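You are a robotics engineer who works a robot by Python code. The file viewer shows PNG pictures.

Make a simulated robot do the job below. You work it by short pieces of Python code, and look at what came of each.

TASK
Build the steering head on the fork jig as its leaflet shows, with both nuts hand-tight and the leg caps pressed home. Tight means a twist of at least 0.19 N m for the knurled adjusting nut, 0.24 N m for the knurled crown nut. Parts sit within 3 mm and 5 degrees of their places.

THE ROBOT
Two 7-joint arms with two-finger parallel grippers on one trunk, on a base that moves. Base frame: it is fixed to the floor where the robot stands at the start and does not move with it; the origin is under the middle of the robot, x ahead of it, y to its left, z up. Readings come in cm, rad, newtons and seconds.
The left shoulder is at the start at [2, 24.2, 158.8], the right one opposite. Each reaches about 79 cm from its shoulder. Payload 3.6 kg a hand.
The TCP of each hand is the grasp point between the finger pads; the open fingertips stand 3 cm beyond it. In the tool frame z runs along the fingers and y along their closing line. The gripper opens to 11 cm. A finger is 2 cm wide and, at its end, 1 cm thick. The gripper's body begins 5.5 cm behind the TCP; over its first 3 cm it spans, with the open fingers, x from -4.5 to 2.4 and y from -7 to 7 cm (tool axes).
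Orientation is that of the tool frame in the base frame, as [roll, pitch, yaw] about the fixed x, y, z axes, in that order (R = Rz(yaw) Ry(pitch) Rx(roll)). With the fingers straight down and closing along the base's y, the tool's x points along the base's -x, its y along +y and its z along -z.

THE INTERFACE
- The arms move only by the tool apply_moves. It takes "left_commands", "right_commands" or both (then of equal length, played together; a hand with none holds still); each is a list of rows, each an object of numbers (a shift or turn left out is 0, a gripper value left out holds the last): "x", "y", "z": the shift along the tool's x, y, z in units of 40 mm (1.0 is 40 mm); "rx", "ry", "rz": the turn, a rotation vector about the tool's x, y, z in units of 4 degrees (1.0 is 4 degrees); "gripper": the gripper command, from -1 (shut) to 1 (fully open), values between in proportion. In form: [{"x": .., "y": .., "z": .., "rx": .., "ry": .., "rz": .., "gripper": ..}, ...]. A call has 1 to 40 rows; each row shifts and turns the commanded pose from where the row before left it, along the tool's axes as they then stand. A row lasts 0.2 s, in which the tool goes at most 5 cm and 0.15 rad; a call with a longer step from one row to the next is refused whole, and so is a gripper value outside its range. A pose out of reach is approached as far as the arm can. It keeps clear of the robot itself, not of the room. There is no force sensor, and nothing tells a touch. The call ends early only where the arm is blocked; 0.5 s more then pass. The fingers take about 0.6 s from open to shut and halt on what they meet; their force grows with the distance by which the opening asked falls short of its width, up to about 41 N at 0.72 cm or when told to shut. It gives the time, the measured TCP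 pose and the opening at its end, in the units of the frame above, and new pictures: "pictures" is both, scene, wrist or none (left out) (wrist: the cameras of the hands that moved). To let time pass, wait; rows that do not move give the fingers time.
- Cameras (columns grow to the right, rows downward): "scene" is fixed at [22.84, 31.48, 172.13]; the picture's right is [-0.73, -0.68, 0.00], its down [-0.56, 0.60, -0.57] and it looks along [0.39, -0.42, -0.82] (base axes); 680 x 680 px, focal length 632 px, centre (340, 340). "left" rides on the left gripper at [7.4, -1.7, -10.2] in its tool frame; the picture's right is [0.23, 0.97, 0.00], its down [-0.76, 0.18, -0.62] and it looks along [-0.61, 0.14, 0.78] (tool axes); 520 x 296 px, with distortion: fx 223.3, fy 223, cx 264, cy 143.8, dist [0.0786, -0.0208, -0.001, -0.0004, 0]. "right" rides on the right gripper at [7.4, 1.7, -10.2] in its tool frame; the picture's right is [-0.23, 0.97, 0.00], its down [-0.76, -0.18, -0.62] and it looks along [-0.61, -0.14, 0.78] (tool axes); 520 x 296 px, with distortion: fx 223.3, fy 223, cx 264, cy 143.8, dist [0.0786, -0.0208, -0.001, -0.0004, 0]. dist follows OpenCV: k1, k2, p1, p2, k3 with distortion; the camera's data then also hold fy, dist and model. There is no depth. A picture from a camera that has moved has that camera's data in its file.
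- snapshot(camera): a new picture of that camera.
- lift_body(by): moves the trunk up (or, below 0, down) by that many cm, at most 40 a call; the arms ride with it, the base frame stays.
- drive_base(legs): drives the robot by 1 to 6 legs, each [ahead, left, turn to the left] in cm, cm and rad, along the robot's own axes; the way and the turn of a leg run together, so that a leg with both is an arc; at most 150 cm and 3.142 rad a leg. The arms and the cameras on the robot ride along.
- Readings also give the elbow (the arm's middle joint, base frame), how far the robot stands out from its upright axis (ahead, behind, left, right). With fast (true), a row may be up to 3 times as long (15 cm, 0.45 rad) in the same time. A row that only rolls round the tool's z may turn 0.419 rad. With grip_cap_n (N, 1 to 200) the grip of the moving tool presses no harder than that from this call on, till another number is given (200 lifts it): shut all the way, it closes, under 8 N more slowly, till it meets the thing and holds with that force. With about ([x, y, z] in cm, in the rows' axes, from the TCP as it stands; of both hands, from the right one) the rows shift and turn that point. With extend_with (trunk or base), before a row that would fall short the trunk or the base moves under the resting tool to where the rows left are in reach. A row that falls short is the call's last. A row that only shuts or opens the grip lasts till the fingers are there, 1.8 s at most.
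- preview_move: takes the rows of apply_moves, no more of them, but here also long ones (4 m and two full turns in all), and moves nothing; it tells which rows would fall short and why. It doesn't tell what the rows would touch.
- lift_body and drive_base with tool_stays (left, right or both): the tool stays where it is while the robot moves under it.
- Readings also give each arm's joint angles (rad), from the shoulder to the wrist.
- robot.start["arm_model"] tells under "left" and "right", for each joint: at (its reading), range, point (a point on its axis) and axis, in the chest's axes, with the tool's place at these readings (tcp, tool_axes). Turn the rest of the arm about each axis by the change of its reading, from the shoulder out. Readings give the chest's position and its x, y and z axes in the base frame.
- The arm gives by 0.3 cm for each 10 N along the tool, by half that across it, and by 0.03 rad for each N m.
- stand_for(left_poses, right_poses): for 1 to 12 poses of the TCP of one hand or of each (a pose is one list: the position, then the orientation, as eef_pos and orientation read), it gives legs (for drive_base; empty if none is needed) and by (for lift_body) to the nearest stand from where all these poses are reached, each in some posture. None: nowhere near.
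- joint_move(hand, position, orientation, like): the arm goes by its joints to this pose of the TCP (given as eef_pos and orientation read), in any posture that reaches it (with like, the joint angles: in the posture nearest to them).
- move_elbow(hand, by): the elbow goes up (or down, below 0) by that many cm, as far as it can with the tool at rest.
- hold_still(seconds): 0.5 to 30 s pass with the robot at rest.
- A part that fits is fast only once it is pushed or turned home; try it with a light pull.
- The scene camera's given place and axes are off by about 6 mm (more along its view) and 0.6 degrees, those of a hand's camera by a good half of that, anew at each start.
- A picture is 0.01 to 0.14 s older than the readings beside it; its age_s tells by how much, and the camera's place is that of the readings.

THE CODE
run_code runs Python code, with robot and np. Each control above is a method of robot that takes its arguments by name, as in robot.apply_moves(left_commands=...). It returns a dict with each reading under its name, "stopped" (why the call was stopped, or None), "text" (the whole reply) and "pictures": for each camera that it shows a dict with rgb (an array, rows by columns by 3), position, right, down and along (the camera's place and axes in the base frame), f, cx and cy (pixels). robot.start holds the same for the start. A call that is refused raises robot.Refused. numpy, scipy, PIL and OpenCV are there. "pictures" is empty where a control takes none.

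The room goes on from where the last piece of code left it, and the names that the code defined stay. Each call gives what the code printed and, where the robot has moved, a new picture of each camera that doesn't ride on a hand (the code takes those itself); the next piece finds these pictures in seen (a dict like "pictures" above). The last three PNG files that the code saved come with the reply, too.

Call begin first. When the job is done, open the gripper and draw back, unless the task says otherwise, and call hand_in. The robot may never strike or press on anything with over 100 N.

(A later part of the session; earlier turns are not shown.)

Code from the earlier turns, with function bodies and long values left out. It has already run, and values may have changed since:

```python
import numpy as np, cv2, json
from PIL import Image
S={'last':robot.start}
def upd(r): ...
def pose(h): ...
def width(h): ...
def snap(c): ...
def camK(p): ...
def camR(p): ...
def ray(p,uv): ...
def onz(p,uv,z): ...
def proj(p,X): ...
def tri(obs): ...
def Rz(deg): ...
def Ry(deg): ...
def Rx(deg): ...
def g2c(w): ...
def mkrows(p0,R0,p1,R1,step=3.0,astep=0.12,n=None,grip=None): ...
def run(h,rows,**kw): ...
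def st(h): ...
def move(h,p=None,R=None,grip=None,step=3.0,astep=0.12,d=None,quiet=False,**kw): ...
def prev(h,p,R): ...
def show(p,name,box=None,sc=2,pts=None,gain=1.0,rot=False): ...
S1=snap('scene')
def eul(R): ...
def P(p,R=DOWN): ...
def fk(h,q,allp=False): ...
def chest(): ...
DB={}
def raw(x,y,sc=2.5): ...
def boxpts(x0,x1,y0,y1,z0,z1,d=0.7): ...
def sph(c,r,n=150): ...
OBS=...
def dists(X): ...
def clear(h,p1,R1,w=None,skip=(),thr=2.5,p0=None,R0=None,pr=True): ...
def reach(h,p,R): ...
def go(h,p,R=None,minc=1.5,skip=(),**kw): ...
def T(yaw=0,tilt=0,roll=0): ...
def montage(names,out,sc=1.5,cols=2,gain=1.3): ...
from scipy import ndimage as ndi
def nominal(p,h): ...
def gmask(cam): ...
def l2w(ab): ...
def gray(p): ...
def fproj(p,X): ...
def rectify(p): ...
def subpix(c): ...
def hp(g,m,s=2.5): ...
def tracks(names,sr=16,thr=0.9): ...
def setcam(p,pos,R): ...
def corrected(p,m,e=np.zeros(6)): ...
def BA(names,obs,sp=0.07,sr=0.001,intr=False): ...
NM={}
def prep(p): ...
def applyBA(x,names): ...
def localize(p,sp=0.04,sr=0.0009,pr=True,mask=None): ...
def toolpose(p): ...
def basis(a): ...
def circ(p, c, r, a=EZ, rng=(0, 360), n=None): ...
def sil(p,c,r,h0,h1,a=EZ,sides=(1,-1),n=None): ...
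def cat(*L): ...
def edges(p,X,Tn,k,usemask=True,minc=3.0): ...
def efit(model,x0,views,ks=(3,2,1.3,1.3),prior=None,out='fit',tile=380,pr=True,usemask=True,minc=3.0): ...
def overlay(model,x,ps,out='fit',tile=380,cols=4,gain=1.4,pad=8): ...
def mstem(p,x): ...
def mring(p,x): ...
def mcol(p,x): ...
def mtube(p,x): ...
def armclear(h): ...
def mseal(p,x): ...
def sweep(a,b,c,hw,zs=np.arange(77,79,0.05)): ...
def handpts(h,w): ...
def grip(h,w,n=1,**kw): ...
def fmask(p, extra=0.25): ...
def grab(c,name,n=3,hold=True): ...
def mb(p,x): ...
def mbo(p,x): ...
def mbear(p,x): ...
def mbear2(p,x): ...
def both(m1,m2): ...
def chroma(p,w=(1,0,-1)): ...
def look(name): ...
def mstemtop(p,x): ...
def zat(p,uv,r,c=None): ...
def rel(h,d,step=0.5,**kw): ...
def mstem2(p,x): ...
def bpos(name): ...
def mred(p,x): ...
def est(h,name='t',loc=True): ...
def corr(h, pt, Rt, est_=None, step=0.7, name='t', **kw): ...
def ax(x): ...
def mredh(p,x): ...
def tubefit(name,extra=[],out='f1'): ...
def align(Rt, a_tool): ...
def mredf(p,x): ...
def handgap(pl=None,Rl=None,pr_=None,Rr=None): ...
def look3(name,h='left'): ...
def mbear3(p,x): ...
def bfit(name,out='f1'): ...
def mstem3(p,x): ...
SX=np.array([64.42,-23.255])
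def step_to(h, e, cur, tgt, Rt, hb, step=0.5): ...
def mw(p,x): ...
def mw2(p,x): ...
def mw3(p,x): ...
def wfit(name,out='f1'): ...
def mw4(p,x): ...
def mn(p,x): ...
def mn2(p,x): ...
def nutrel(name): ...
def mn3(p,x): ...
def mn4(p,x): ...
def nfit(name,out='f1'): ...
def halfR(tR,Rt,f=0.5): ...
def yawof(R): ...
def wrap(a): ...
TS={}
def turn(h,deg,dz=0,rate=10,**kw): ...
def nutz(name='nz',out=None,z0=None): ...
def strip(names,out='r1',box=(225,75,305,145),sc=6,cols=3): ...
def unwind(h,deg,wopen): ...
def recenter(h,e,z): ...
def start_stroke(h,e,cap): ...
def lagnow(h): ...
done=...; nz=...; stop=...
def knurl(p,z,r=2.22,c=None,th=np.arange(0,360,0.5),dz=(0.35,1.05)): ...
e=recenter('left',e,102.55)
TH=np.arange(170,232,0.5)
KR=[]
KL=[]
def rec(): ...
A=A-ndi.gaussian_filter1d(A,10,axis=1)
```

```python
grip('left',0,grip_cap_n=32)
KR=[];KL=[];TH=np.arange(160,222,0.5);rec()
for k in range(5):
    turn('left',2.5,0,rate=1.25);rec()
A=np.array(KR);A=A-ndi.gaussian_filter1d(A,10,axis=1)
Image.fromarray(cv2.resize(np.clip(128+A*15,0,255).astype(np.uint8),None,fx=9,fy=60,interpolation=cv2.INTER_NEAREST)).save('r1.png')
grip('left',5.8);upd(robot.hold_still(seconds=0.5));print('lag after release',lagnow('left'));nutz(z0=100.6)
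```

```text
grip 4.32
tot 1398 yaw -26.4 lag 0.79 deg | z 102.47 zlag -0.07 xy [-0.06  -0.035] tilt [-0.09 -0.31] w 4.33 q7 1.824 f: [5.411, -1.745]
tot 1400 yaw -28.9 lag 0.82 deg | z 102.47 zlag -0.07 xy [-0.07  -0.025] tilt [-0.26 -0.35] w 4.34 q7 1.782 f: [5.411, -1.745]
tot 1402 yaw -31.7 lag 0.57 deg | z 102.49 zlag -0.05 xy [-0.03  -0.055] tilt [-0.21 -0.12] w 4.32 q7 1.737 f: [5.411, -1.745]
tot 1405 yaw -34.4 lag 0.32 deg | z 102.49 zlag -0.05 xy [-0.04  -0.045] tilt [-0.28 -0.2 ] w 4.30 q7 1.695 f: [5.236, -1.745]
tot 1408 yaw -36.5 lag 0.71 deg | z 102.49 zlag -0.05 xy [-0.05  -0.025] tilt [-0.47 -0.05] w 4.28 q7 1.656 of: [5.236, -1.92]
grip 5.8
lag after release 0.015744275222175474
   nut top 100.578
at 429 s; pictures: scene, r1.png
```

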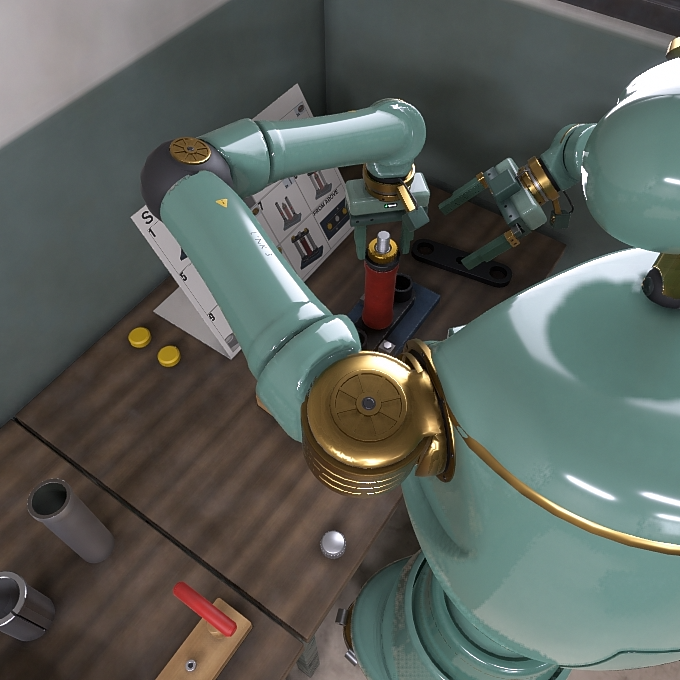

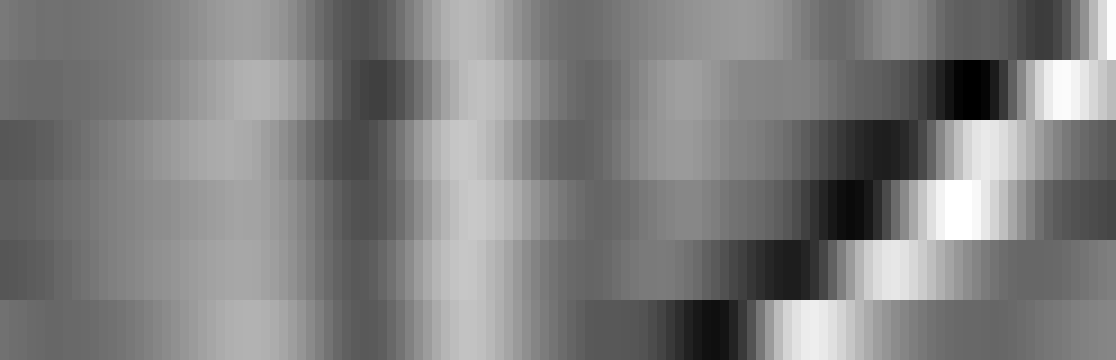

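```python
rel('left',[0,0,8],1.5)
go('left',[72,3,113],T(-30,10))
OBS['red']=('c',*SX,2.85,100.6)
Rv=T(50,57)
# put the camera level with the joint, about 15 cm from the stem
tcam=NM['right'][0]
f=Rz(50)@np.array([1.,0,0])
pv=np.r_[SX,99.2]-f*16.5-Rv@tcam;print(pv)
go('right',pv,Rv,minc=0.9);p=grab('right','y0',n=5);localize(p);print(p['position'])
uv=fproj(p,np.r_[SX,99.2][None])[0]
show(p,'r1',(uv[0]-60,uv[1]-45,uv[0]+60,uv[1]+65),10,None,1.5,True);
```

```text
left moved [0.13 0.07 8.03] asked [0 0 8] now [ 64.51 -23.2  110.52] drot [0. 0. 0.] w 5.8
left at [ 71.91   3.01 112.71] err [-0.09  0.01 -0.29] rot err [-0.01 -0.09 -0.28] w 5.8
[ 63.16  -27.382  99.861]
NEAR {('fing', 'red'): 1.05}
right at [ 63.01 -27.22 100.06] err [-0.15   0.162  0.199] rot err [0.37 0.08 0.51] w 10.95
loc 56 rms 0.07 [ 0.056 -0.005  0.079] [ 0.015 -0.054  0.005]
[ 53.564 -36.221  99.586]
at 435 s; pictures: scene, r1.png
```

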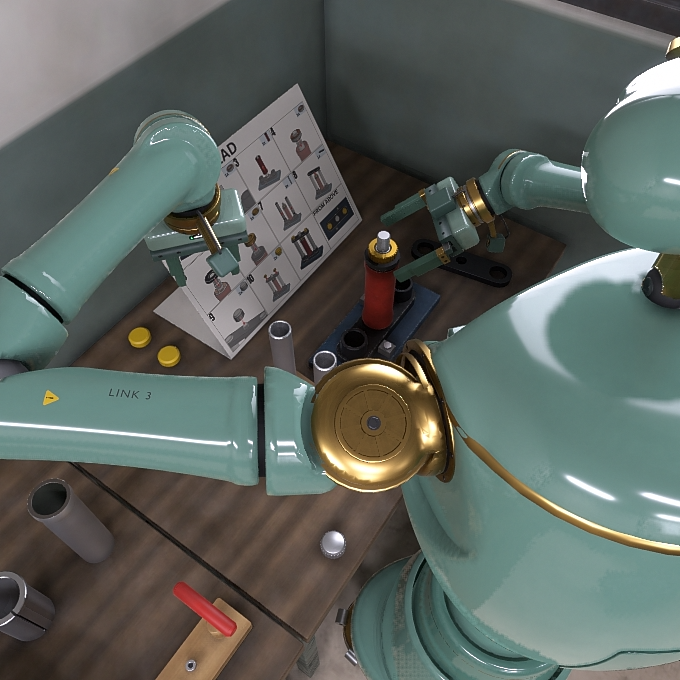

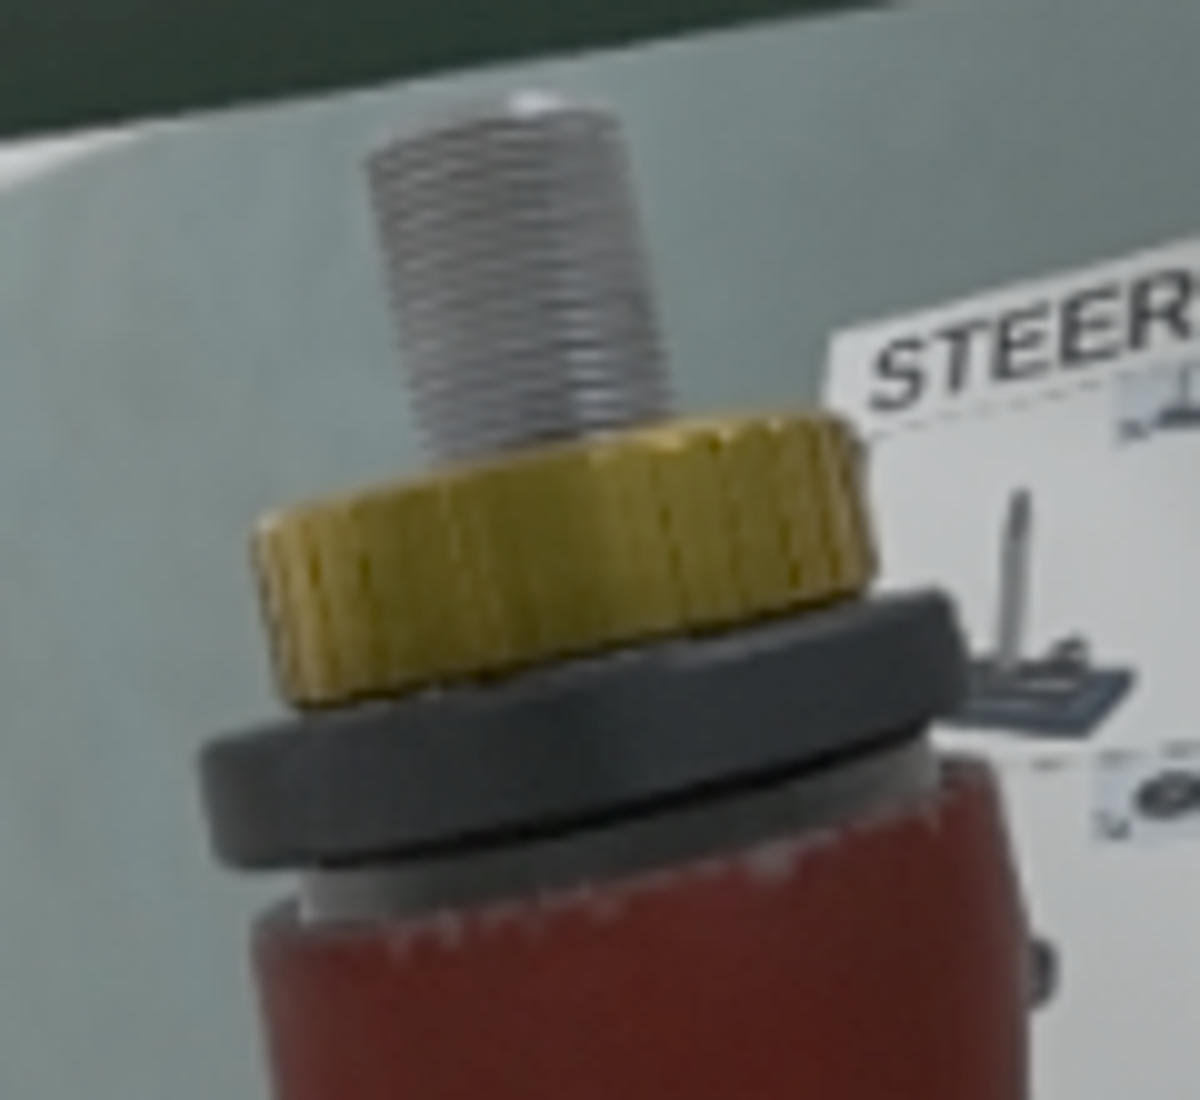

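```python
rel('right',-f*7+[0,0,1],1.5)
go('right',[52,-40,113],T(30,35))
go('right',[46,-43,115],T(0,15))
r=upd(robot.lift_body(by=6))
r=upd(robot.drive_base(legs=[[0,0,0.552],[-3.4,4.5,0]]));print(r['stopped'],r['robot x, y, heading'],r['chest position']);st('left');st('right')
```

```text
right moved [-4.46 -5.36  0.74] asked [-4.5   -5.362  1.   ] now [ 58.52 -32.6  100.8 ] drot [0. 0. 0.] w 10.95
right at [ 51.9  -40.17 113.18] err [-0.1  -0.17  0.18] rot err [ 0.11 -0.14 -0.1 ] w 10.95
right at [ 46.05 -42.74 115.27] err [0.05 0.26 0.27] rot err [-0.36 -0.07  0.11] w 10.95
None [17.42, -2.1, 0.014] [19.79, -2.03, 130.49]
left p [ 55.71  33.15 118.9 ] z [ 0.182  0.004 -0.983] y [-0.034  0.999 -0.003] w 5.8 q [1.662, 1.337, -1.346, 2.168, 2.26, -2.032, 1.531] el [31.02, 52.1, 131.24] chest [19.79, -2.03, 130.49] t 444.5
right p [ 58.22 -19.49 121.03] z [ 0.221  0.134 -0.966] y [-0.536  0.844 -0.005] w 10.95 q [1.925, 0.904, -1.59, 2.161, 2.201, -1.744, 1.248] el [43.02, -48.77, 136.47] chest [19.79, -2.03, 130.49] t 444.5
at 445 s; pictures: scene
```

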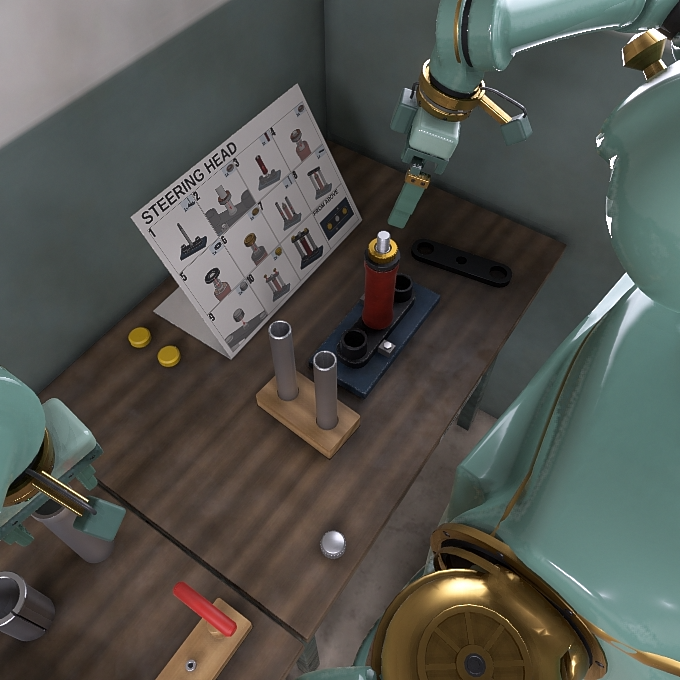

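```python
s=grab('scene','S2')
def shift(a,b,box):
    A=gray(a)[box[1]:box[3],box[0]:box[2]];B=gray(b)[box[1]-4:box[3]+4,box[0]-4:box[2]+4]
    r=subpix(cv2.matchTemplate(B,A,cv2.TM_CCOEFF_NORMED));return None if r is None else (np.round(r[0]-4,2),round(float(r[1]),2))
print(shift(S1,s,(340,325,372,365)),shift(S1,s,(425,283,447,305)),shift(S1,s,(352,380,378,400)),shift(S1,s,(270,318,340,375)))
grip('right',6)
Rt=T(36,0)
go('right',[57.4,-3,109],T(60,0));p=grab('right','p0');localize(p)
go('right',[57.4,-3,104.5],Rt);p=grab('right','p1');localize(p);st('right')
def mleg(p,x):
    c=np.array(x[:3]);A=ax(x);return cat(circ(p,c,1.62,A,rng=(100,260)),sil(p,c,1.655,-16.5,-1,A,n=20))
l2=efit(mleg,[57.39,-2.98,98.7,0,0],['S1','p0','p1','j1','l5','k4','h1'],out='f1')
show(p,'r1',rot=True,sc=2.5,gain=1.4);
```

```text
(array([-0.04,  0.02]), 0.91) (array([-0.03, -0.16]), 0.94) (array([-0.05,  0.03]), 0.97) (array([-0.01, -0.02]), 0.98)
grip 6.1
right at [ 57.32  -3.06 108.67] err [-0.08 -0.06 -0.33] rot err [-0.06  0.01 -0.03] w 6.1
loc 30 rms 0.04 [ 0.004 -0.007  0.031] [-0.108 -0.036  0.004]
right at [ 57.34  -3.04 104.72] err [-0.06 -0.04  0.22] rot err [-0.14  0.04 -0.1 ] w 6.1
loc 24 rms 0.07 [0.032 0.011 0.02 ] [-0.103 -0.03   0.017]
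right p [ 57.39  -3.03 104.69] z [-0.002 -0.001 -1.   ] y [-0.589  0.808  0.001] w 6.1 q [1.641, 0.253, -1.791, 1.756, 2.021, -1.621, 1.37] el [52.85, -31.0, 129.67] chest [19.77, -1.87, 130.32] t 450.6
fit [57.376 -3.001 98.683 -0.002 -0.002] sd [0.007 0.008 0.009 0.001 0.001] res [(62, 0.22), (62, 0.23), (62, 0.31), (47, 0.17), (58, 0.28), (33, 0.23), (47, 0.46)]
at 451 s; pictures: scene, f1.png, r1.png
```

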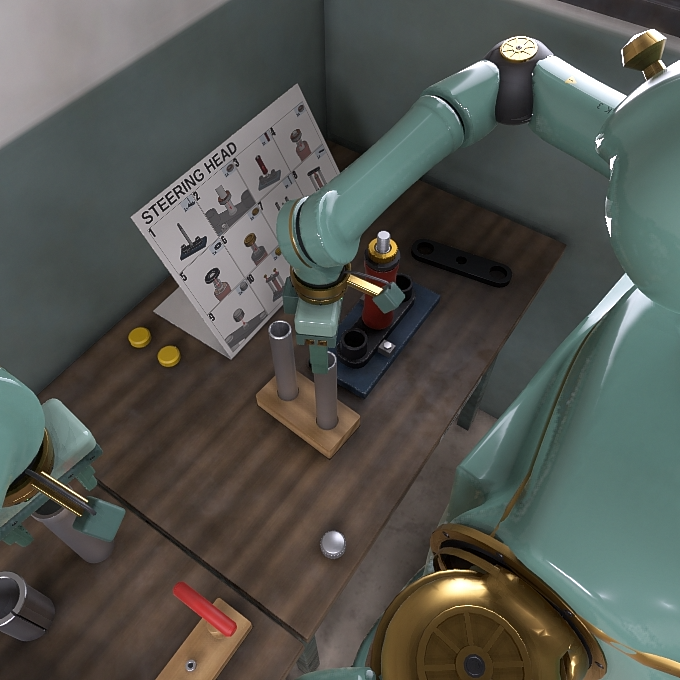

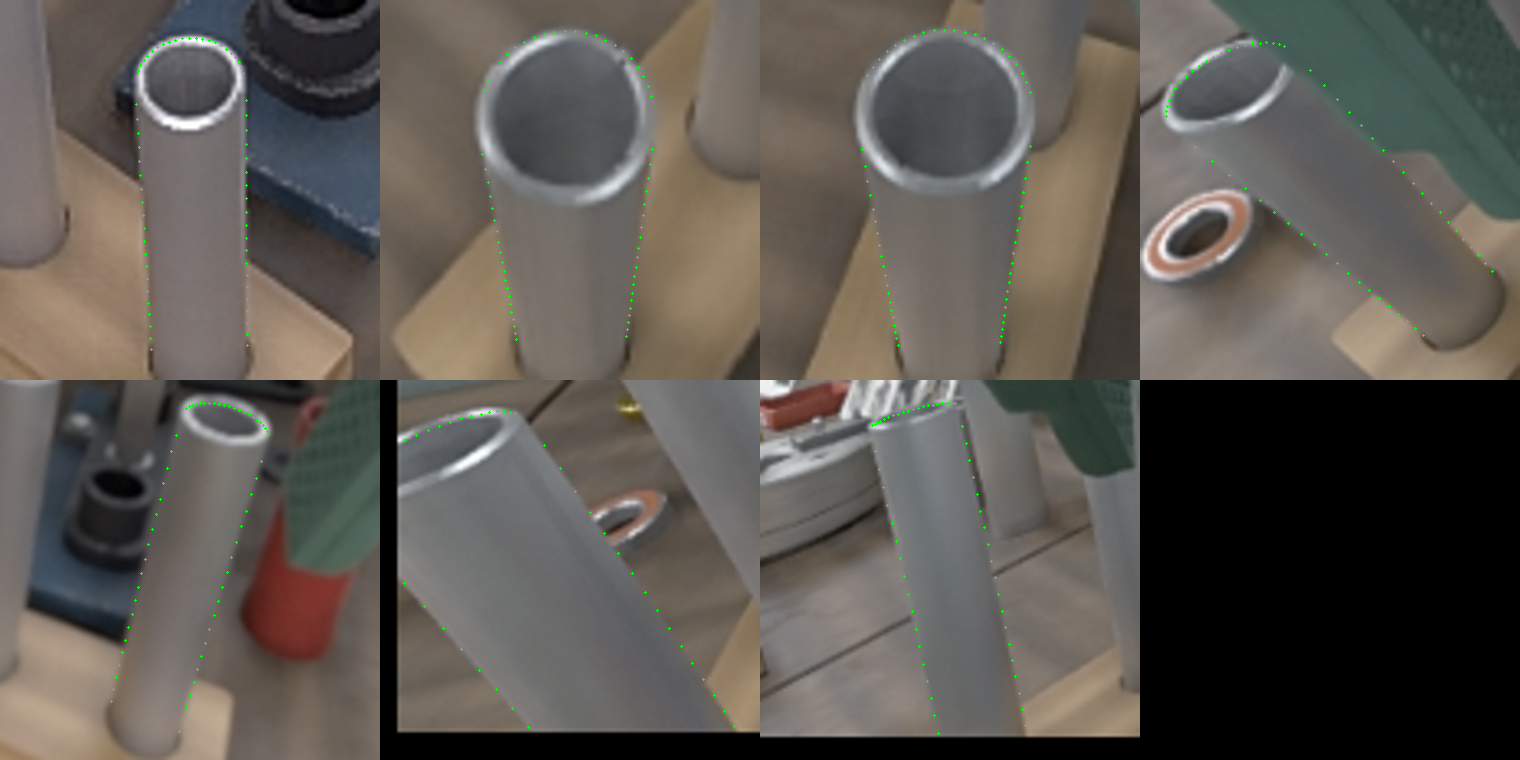

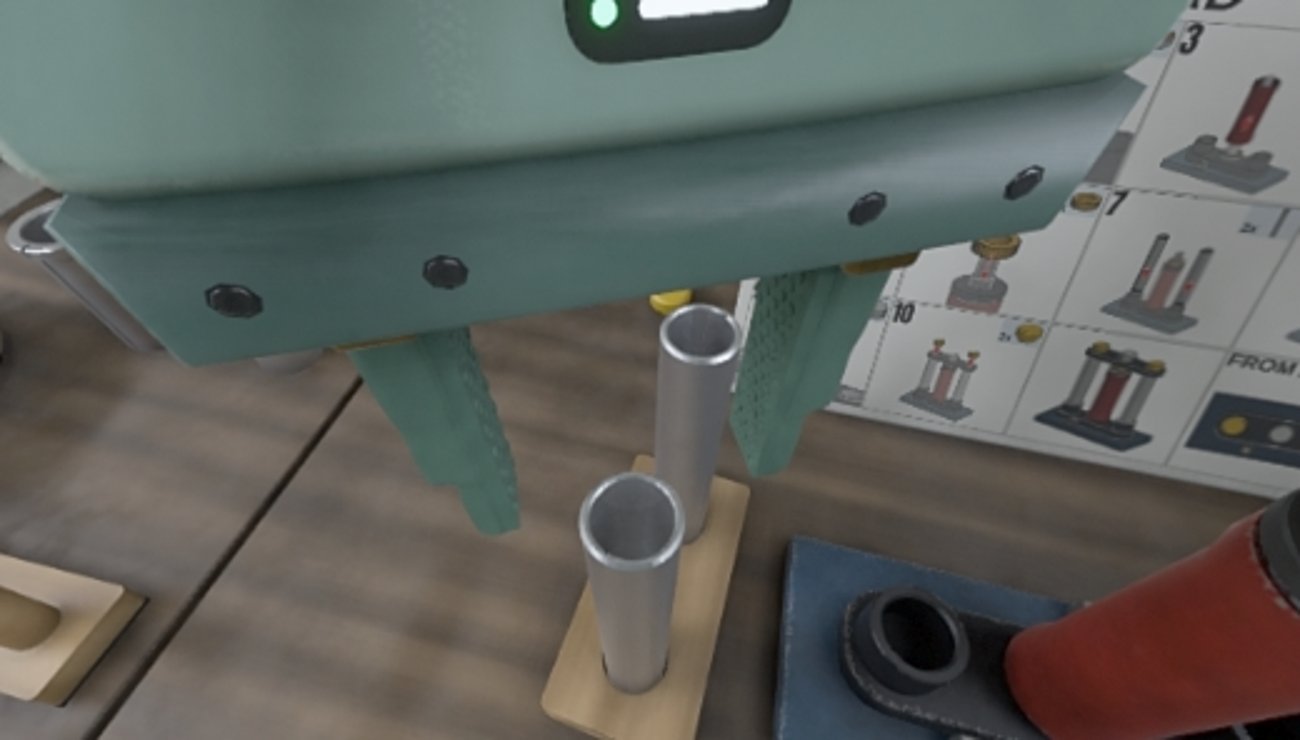

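```python
Rt=T(45,0)
e=corr('right',[57.38,-3.0,102.5],Rt,toolpose(DB['p1']))
e=corr('right',[57.38,-3.0,98.5],halfR(e[1],Rt),e,step=1)
e=corr('right',[57.38-0.03,-3.0-0.03,97.7],halfR(e[1],Rt),e,step=0.3)
grip('right',4.2);grip('right',0,grip_cap_n=36)
e=est('right','p2');print(e[0])
rel('right',[0,0,1.5],0.3);p=grab('right','p3');s=grab('scene','p3s');print('block',shift(S1,s,(252,385,275,410)),shift(S1,s,(322,440,345,460)))
show(p,'r1',rot=True,sc=2.5,gain=1.4);
```

```text
right est [ 57.455  -2.896 102.51 ] err [0.075 0.104 0.01 ] rot [ 0.08 -0.23 -0.21] w 6.1
right est [57.29  -3.015 98.572] err [-0.09  -0.015  0.072] rot [0.07 0.11 0.38] w 6.1
right est [57.388 -2.969 97.693] err [ 0.038  0.061 -0.007] rot [-0.02  0.09 -0.45] w 6.1
grip 4.15
grip 3.26
[57.41  -3.024 97.692]
right moved [0.23 0.01 1.54] asked [0.  0.  1.5] now [57.53 -2.99 99.3 ] drot [0. 0. 0.] w 3.26
block (array([ 0.01, -0.02]), 0.99) (array([0.  , 0.01]), 0.99)
at 460 s; pictures: scene, r1.png
```

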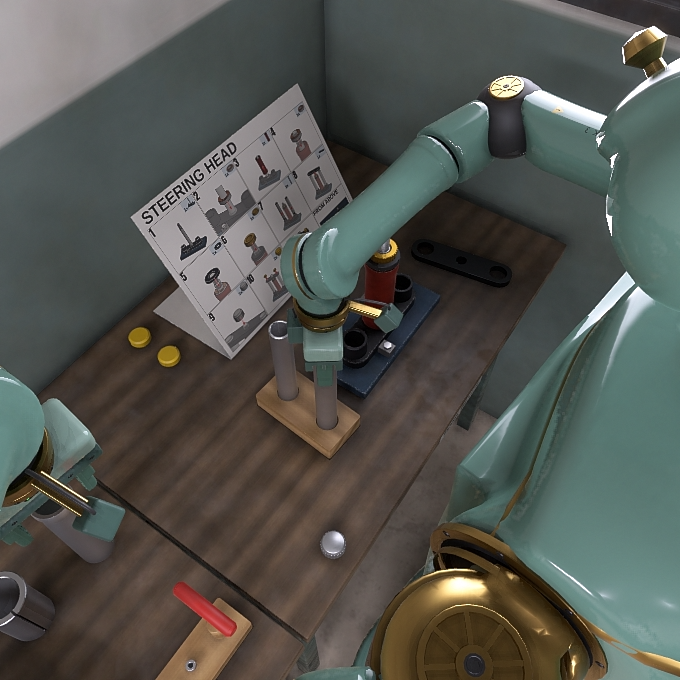

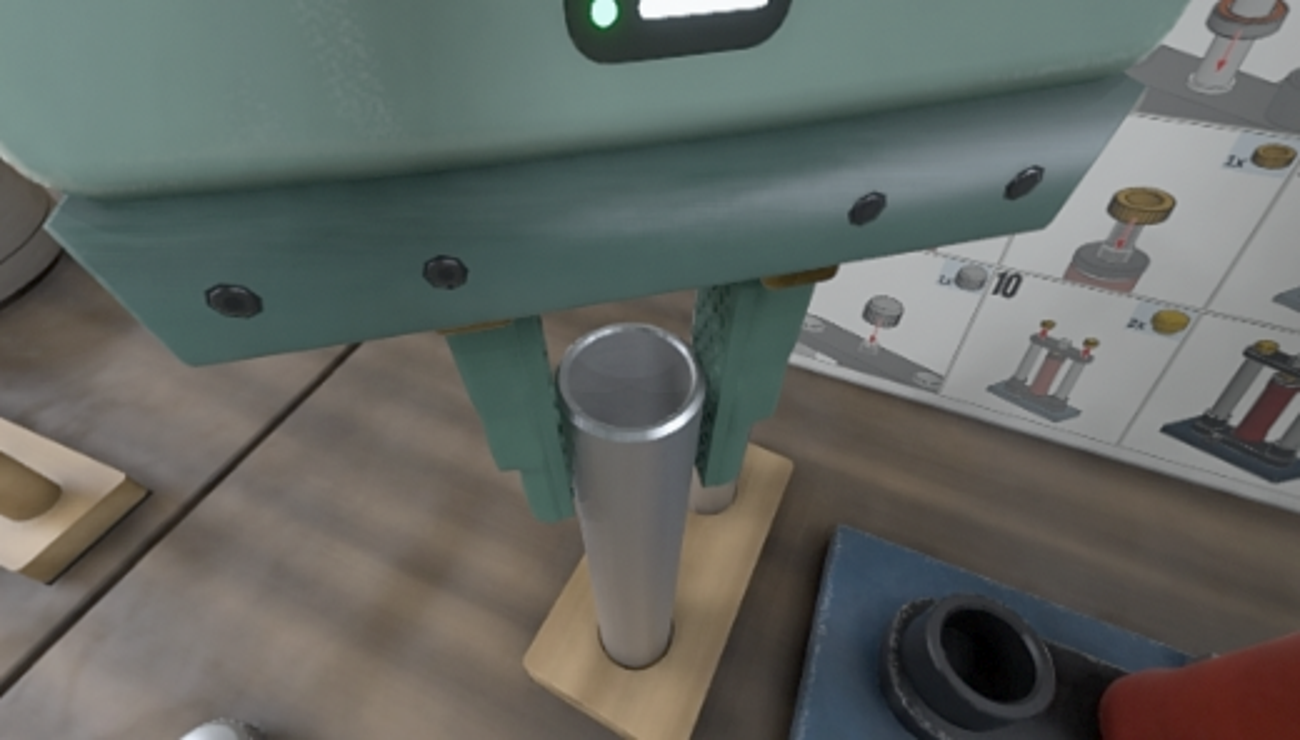

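```python
rel('right',[-0.05,0,2.0],0.4);rel('right',[0,0,6.5],1.3)
del OBS['leg2']
def mlegh(p,x):
    c=np.array(x[:3]);A=ax(x);L=[circ(p,c-A*(x[5]-.04),1.62,A,rng=(-70,70)),sil(p,c,1.655,-x[5]+.4,-5,A,n=20)]
    if p['cam']=='right': L+= [circ(p,c-A*.03,1.62,A,rng=(115,245))]
    return cat(*L)
p,s=look('p4');tp,tR=toolpose(p)
im=show(s,'r1',(280,280,380,420),8,None,1.4)
x=efit(mlegh,np.r_[tp+tR@[0,0.05,-1],0,0,20],[p,s],out='f1',tile=700,ks=(4,2,1.3,1.3));print('in tool',tR.T@(x[:3]-tp),tR.T@ax(x),'bottom',x[:3]-x[5]*ax(x))
```

```text
right moved [-0.23  0.1   1.94] asked [-0.05  0.    2.  ] now [ 57.31  -2.9  101.24] drot [0. 0. 0.] w 3.26
right moved [-0.07 -0.07  6.65] asked [0.  0.  6.5] now [ 57.24  -2.97 107.89] drot [0. 0. 0.] w 3.26
loc 34 rms 0.06 [-0.028  0.008 -0.004] [-0.057  0.052 -0.02 ]
fit [ 57.294  -2.865 108.666   0.001   0.001  20.065] sd [0.02  0.014 0.022 0.001 0.001 0.042] res [(70, 0.19), (60, 0.12)]
in tool [ 0.001  0.076 -0.874] [ 0.001  0.002 -1.   ] bottom [57.267 -2.889 88.602]
at 464 s; pictures: scene, r1.png, f1.png
```

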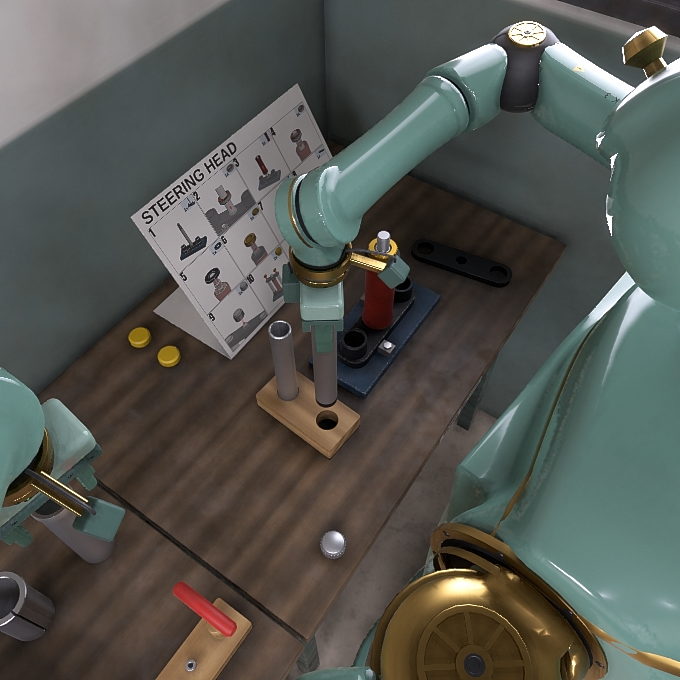

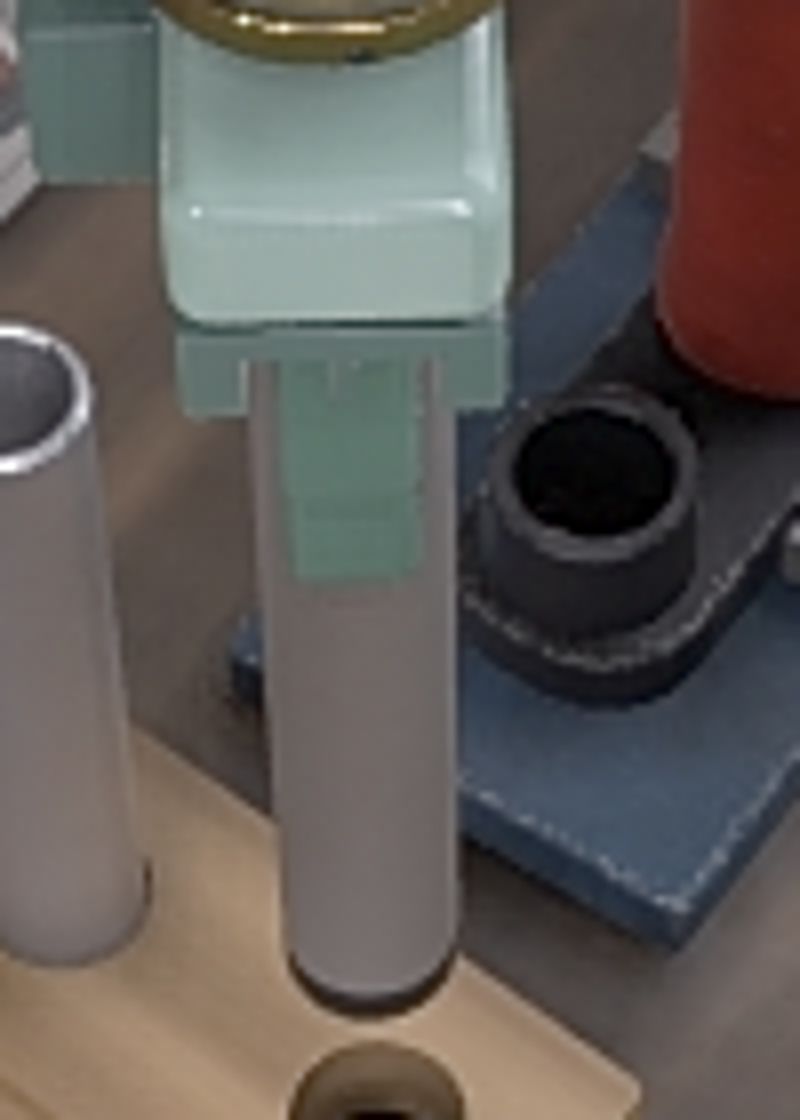

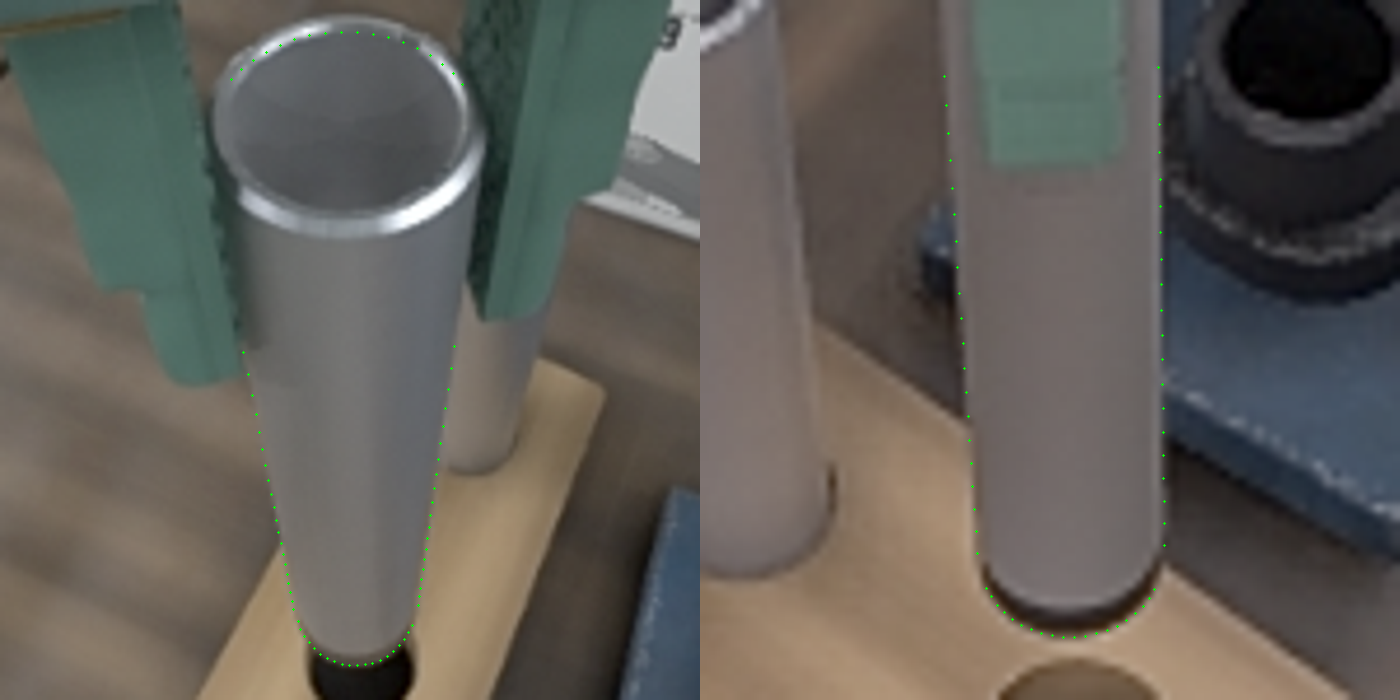

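```python
SR=np.array([65.51,-30.665]);SL=np.array([63.30,-15.85])
go('right',[54,-8,108],Rt);go('right',[55,-31.5,108],Rt);go('right',np.r_[SR,107.5],Rt,step=1.5,minc=1.0)
HL=np.array([-0.02,0.04,19.2])
def mlegb(p,x):
    # x: bottom centre, lean
    c=np.array(x[:3]);A=ax(x);L=[sil(p,c,1.655,1.0,15,A,n=26)]
    if p['cam']=='right': L+=[circ(p,c+A*20.2,1.62,A,rng=(115,245))]
    return cat(*L)
def lfit(name,out='f1',views=None):
    p,s=look(name);tp,tR=toolpose(p);c0=tp+tR@HL;a=-tR[:,2]
    x=efit(mlegb,np.r_[c0,a[:2]],[p,s],out=out,tile=700,ks=(2,1.3,1.3),prior=[1,1,.01,1,1],pr=False)
    print('pred',c0,'tilt',np.degrees(a[:2]).round(2),'fit',x[:3],'lean',np.degrees(x[3:5]).round(2),'in tool',tR.T@(x[:3]-tp));return x,(tp,tR)
x,e=lfit('p5')
def msock(p,x):
    c=np.array(x[:3]);return cat(circ(p,c,x[3]-.05,rng=(95,265)),circ(p,c,x[4]))
sR=efit(msock,np.r_[SR,84.97,2.3,1.72],['S1','j0','j3','k2','k4','f0','f1','f2','e0','g0'],out='f2',ks=(1.3,1.3))
sL=efit(msock,np.r_[SL,84.97,2.3,1.72],['S1','j1','k2','k3','f0','f1','p0','p1','p3','e0'],out='f3',ks=(1.3,1.3))
```

```text
right at [ 53.98  -8.1  107.87] err [-0.02 -0.1  -0.13] rot err [0.1  0.19 0.24] w 3.26
right at [ 55.09 -31.55 108.15] err [ 0.09 -0.05  0.15] rot err [-0.19 -0.27  0.18] w 3.26
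right at [ 65.56 -30.56 107.52] err [0.05  0.105 0.02 ] rot err [-0.15 -0.06 -0.28] w 3.26
loc: too few 3
pred [ 65.607 -30.598  88.322] tilt [-0.04  0.15] fit [ 65.548 -30.642  88.324] lean [-0.03  0.27] in tool [ 0.053  0.05  19.198]
fit [ 65.5   -30.653  84.979   2.294   1.725] sd [0.006 0.004 0.007 0.006 0.004] res [(75, 0.34), (75, 0.32), (75, 0.29), (74, 0.37), (72, 0.34), (74, 0.27), (70, 0.4), (75, 0.28), (72, 0.87), (73, 0.19)]
fit [ 63.291 -15.851  84.926   2.345   1.688] sd [0.005 0.004 0.007 0.006 0.003] res [(75, 0.21), (75, 0.23), (75, 0.3), (75, 0.19), (75, 0.17), (75, 0.26), (5, 0.43), (75, 0.22), (72, 0.48), (75, 0.51)]
at 470 s; pictures: scene, f1.png, f2.png, f3.png
```

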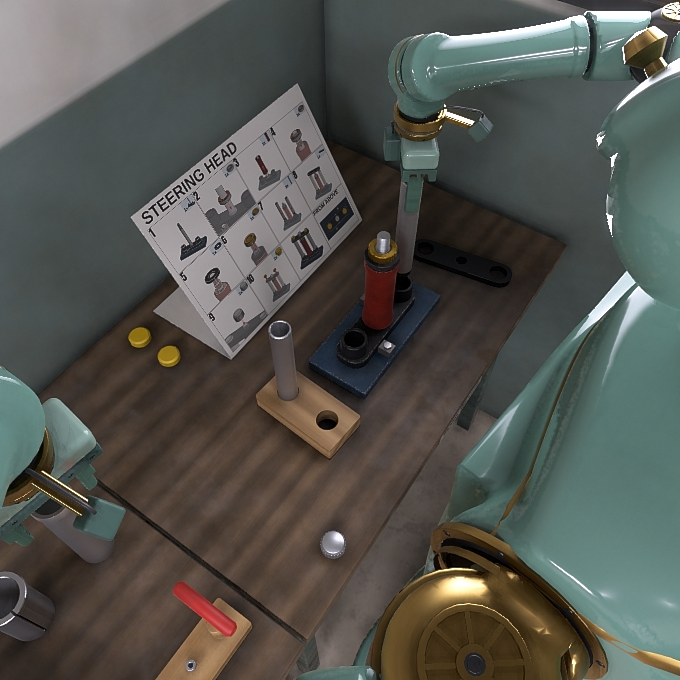

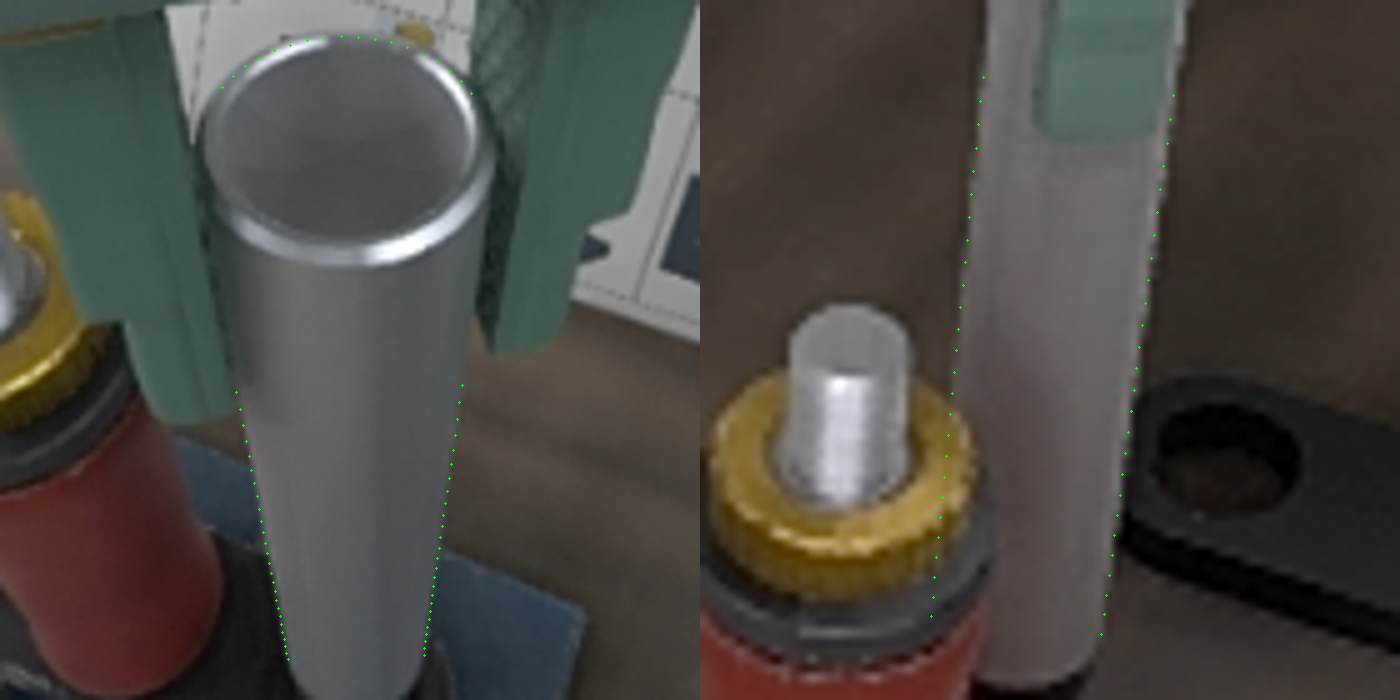

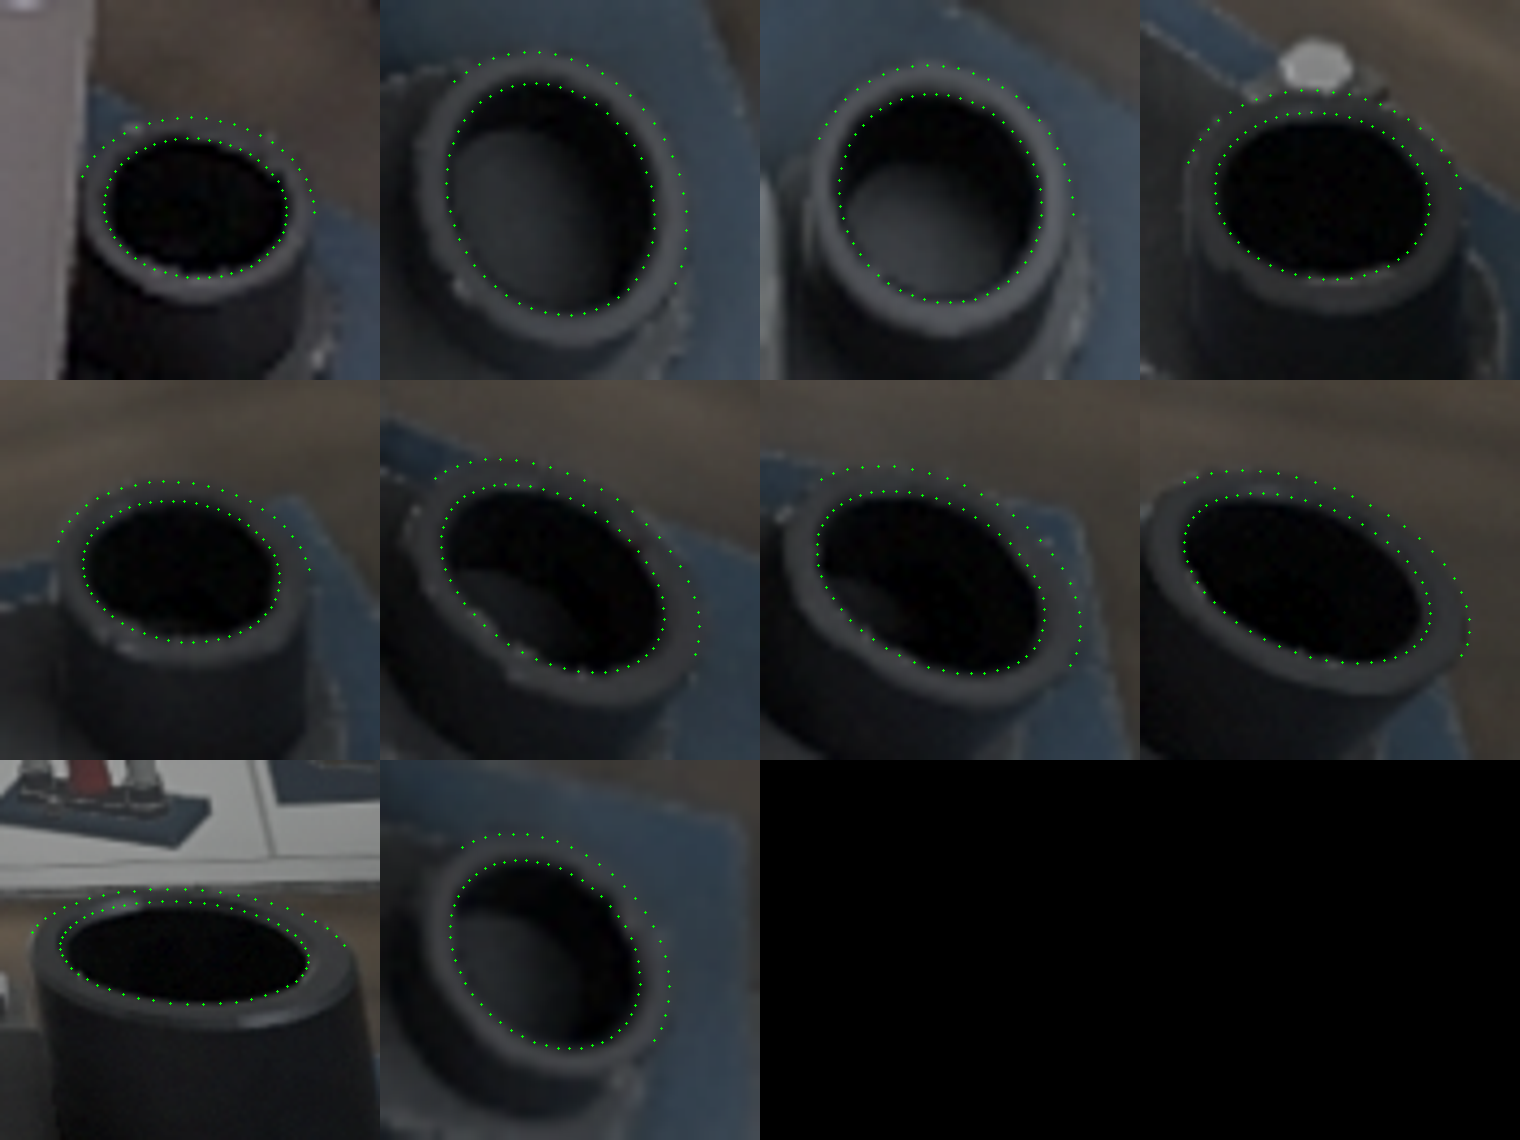

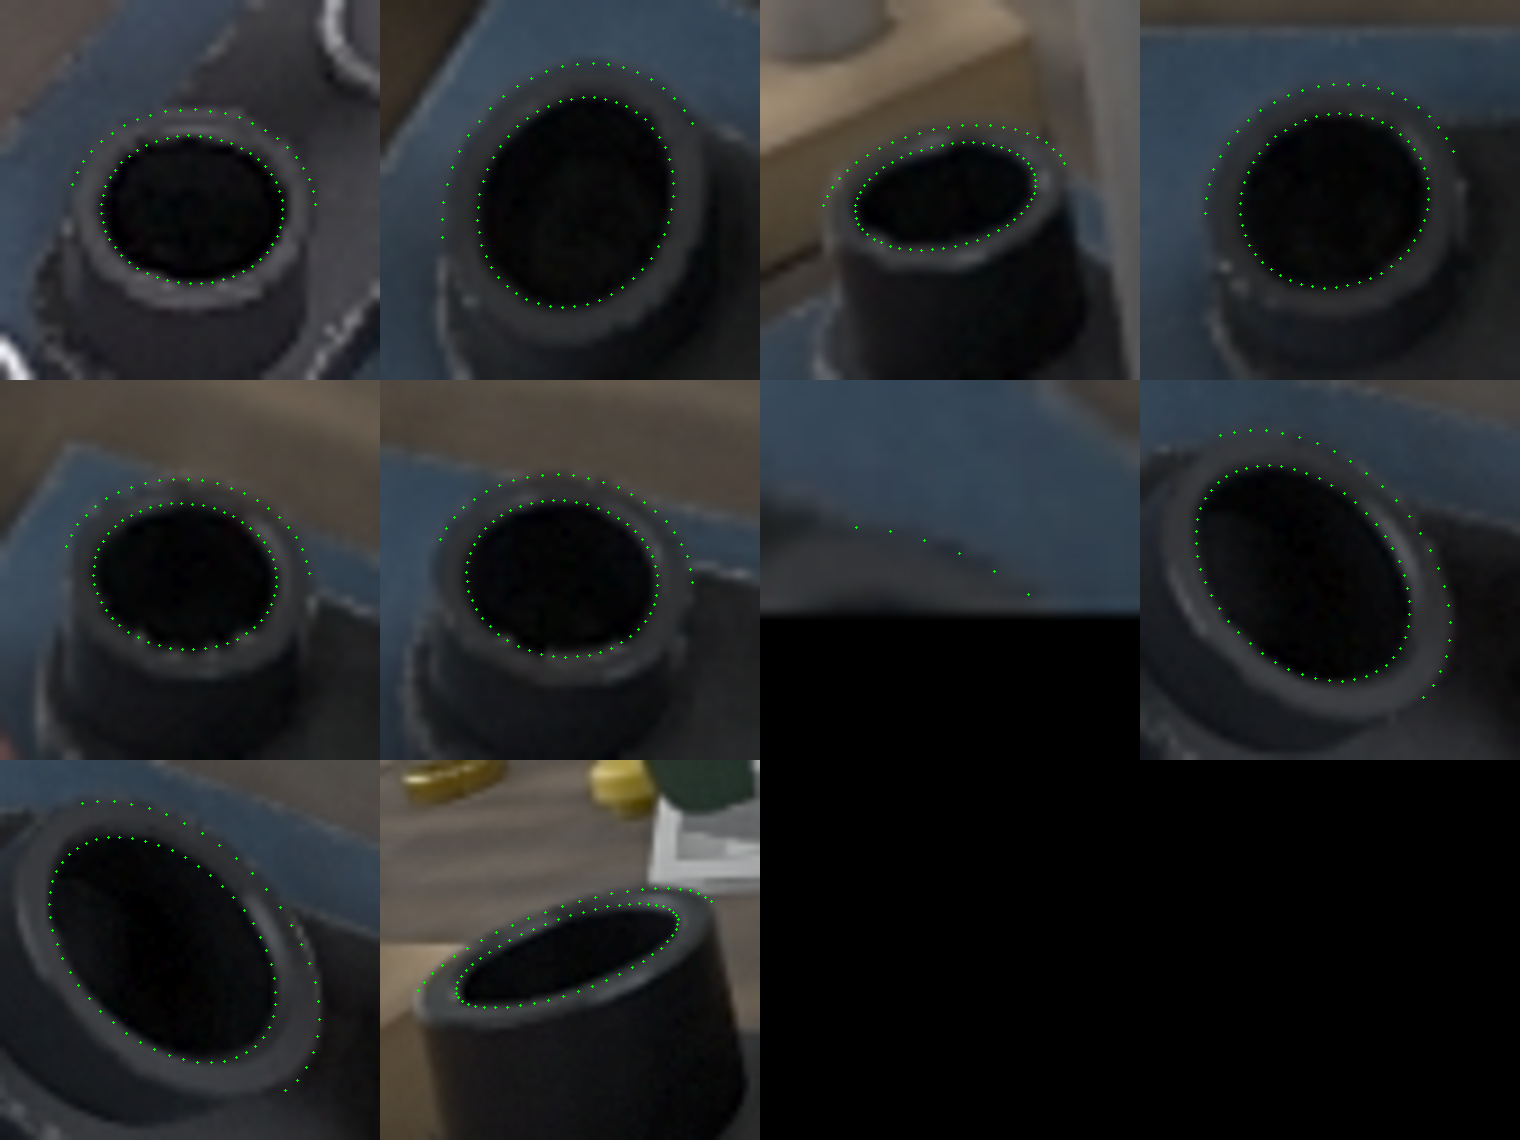

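```python
HL=np.array([0.02,0.045,19.2])
rel('right',[-0.04,-0.03,-2.6],0.5);x,e=lfit('p6',None)
d=SR-x[:2]
rel('right',np.r_[d*0.8,-0.45],0.2);x,e=lfit('p6',None)
if np.hypot(*(SR-x[:2]))<0.12:
    z0=e[0][2]
    for k in range(3):
        rel('right',[0,0,-0.7],0.2);x,e=lfit('p7');z0-=0.7;print('lag',e[0][2]-z0)
        if e[0][2]-z0>0.25: break
show(DB['p7' if 'p7' in DB else 'p6'],'r1',rot=True,sc=2.5,gain=1.4);
```

```text
right moved [-0.09 -0.11 -2.66] asked [-0.04 -0.03 -2.6 ] now [ 65.47 -30.66 104.85] drot [0. 0. 0.] w 3.26
loc: too few 1
pred [ 65.478 -30.702  85.635] tilt [-0.06  0.14] fit [ 65.518 -30.657  85.632] lean [-0.02  0.1 ] in tool [-0.041  0.049 19.204]
right moved [ 0.09  0.05 -0.55] asked [-0.007 -0.007 -0.45 ] now [ 65.56 -30.61 104.3 ] drot [-0.08  0.08 -0.  ] w 3.26
loc: too few 1
pred [ 65.567 -30.648  85.212] tilt [-0.06  0.11] fit [ 65.572 -30.651  85.211] lean [-0.16  0.2 ] in tool [ 0.018  0.039 19.201]
right moved [-0.14 -0.02 -0.63] asked [ 0.   0.  -0.7] now [ 65.42 -30.62 103.69] drot [-0.04 -0.04  0.  ] w 3.26
loc: too few 1
pred [ 65.455 -30.691  84.512] tilt [-0.17  0.25] fit [ 65.509 -30.662  84.507] lean [-0.42  0.22] in tool [-0.039  0.027 19.205]
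lag 0.0005120298306309223
right moved [ 0.01  0.07 -0.66] asked [ 0.   0.  -0.7] now [ 65.43 -30.55 103.03] drot [ 0.08  0.08 -0.  ] w 3.26
loc: too few 1
pred [ 65.467 -30.695  83.841] tilt [0.04 0.11] fit [ 65.533 -30.661  83.777] lean [-0.1   0.14] in tool [-0.051  0.023 19.263]
lag 0.029094338033189615
right moved [ 0.02  0.27 -0.69] asked [ 0.   0.  -0.7] now [ 65.55 -30.44 102.36] drot [-0.12  0.04  0.  ] w 3.26
loc: too few 1
pred [ 65.506 -30.622  83.106] tilt [0.02 0.23] fit [ 65.526 -30.625  83.104] lean [-0.17  0.27] in tool [ 0.008  0.028 19.201]
lag -0.006188886801851368
at 479 s; pictures: scene, f1.png, r1.png
```

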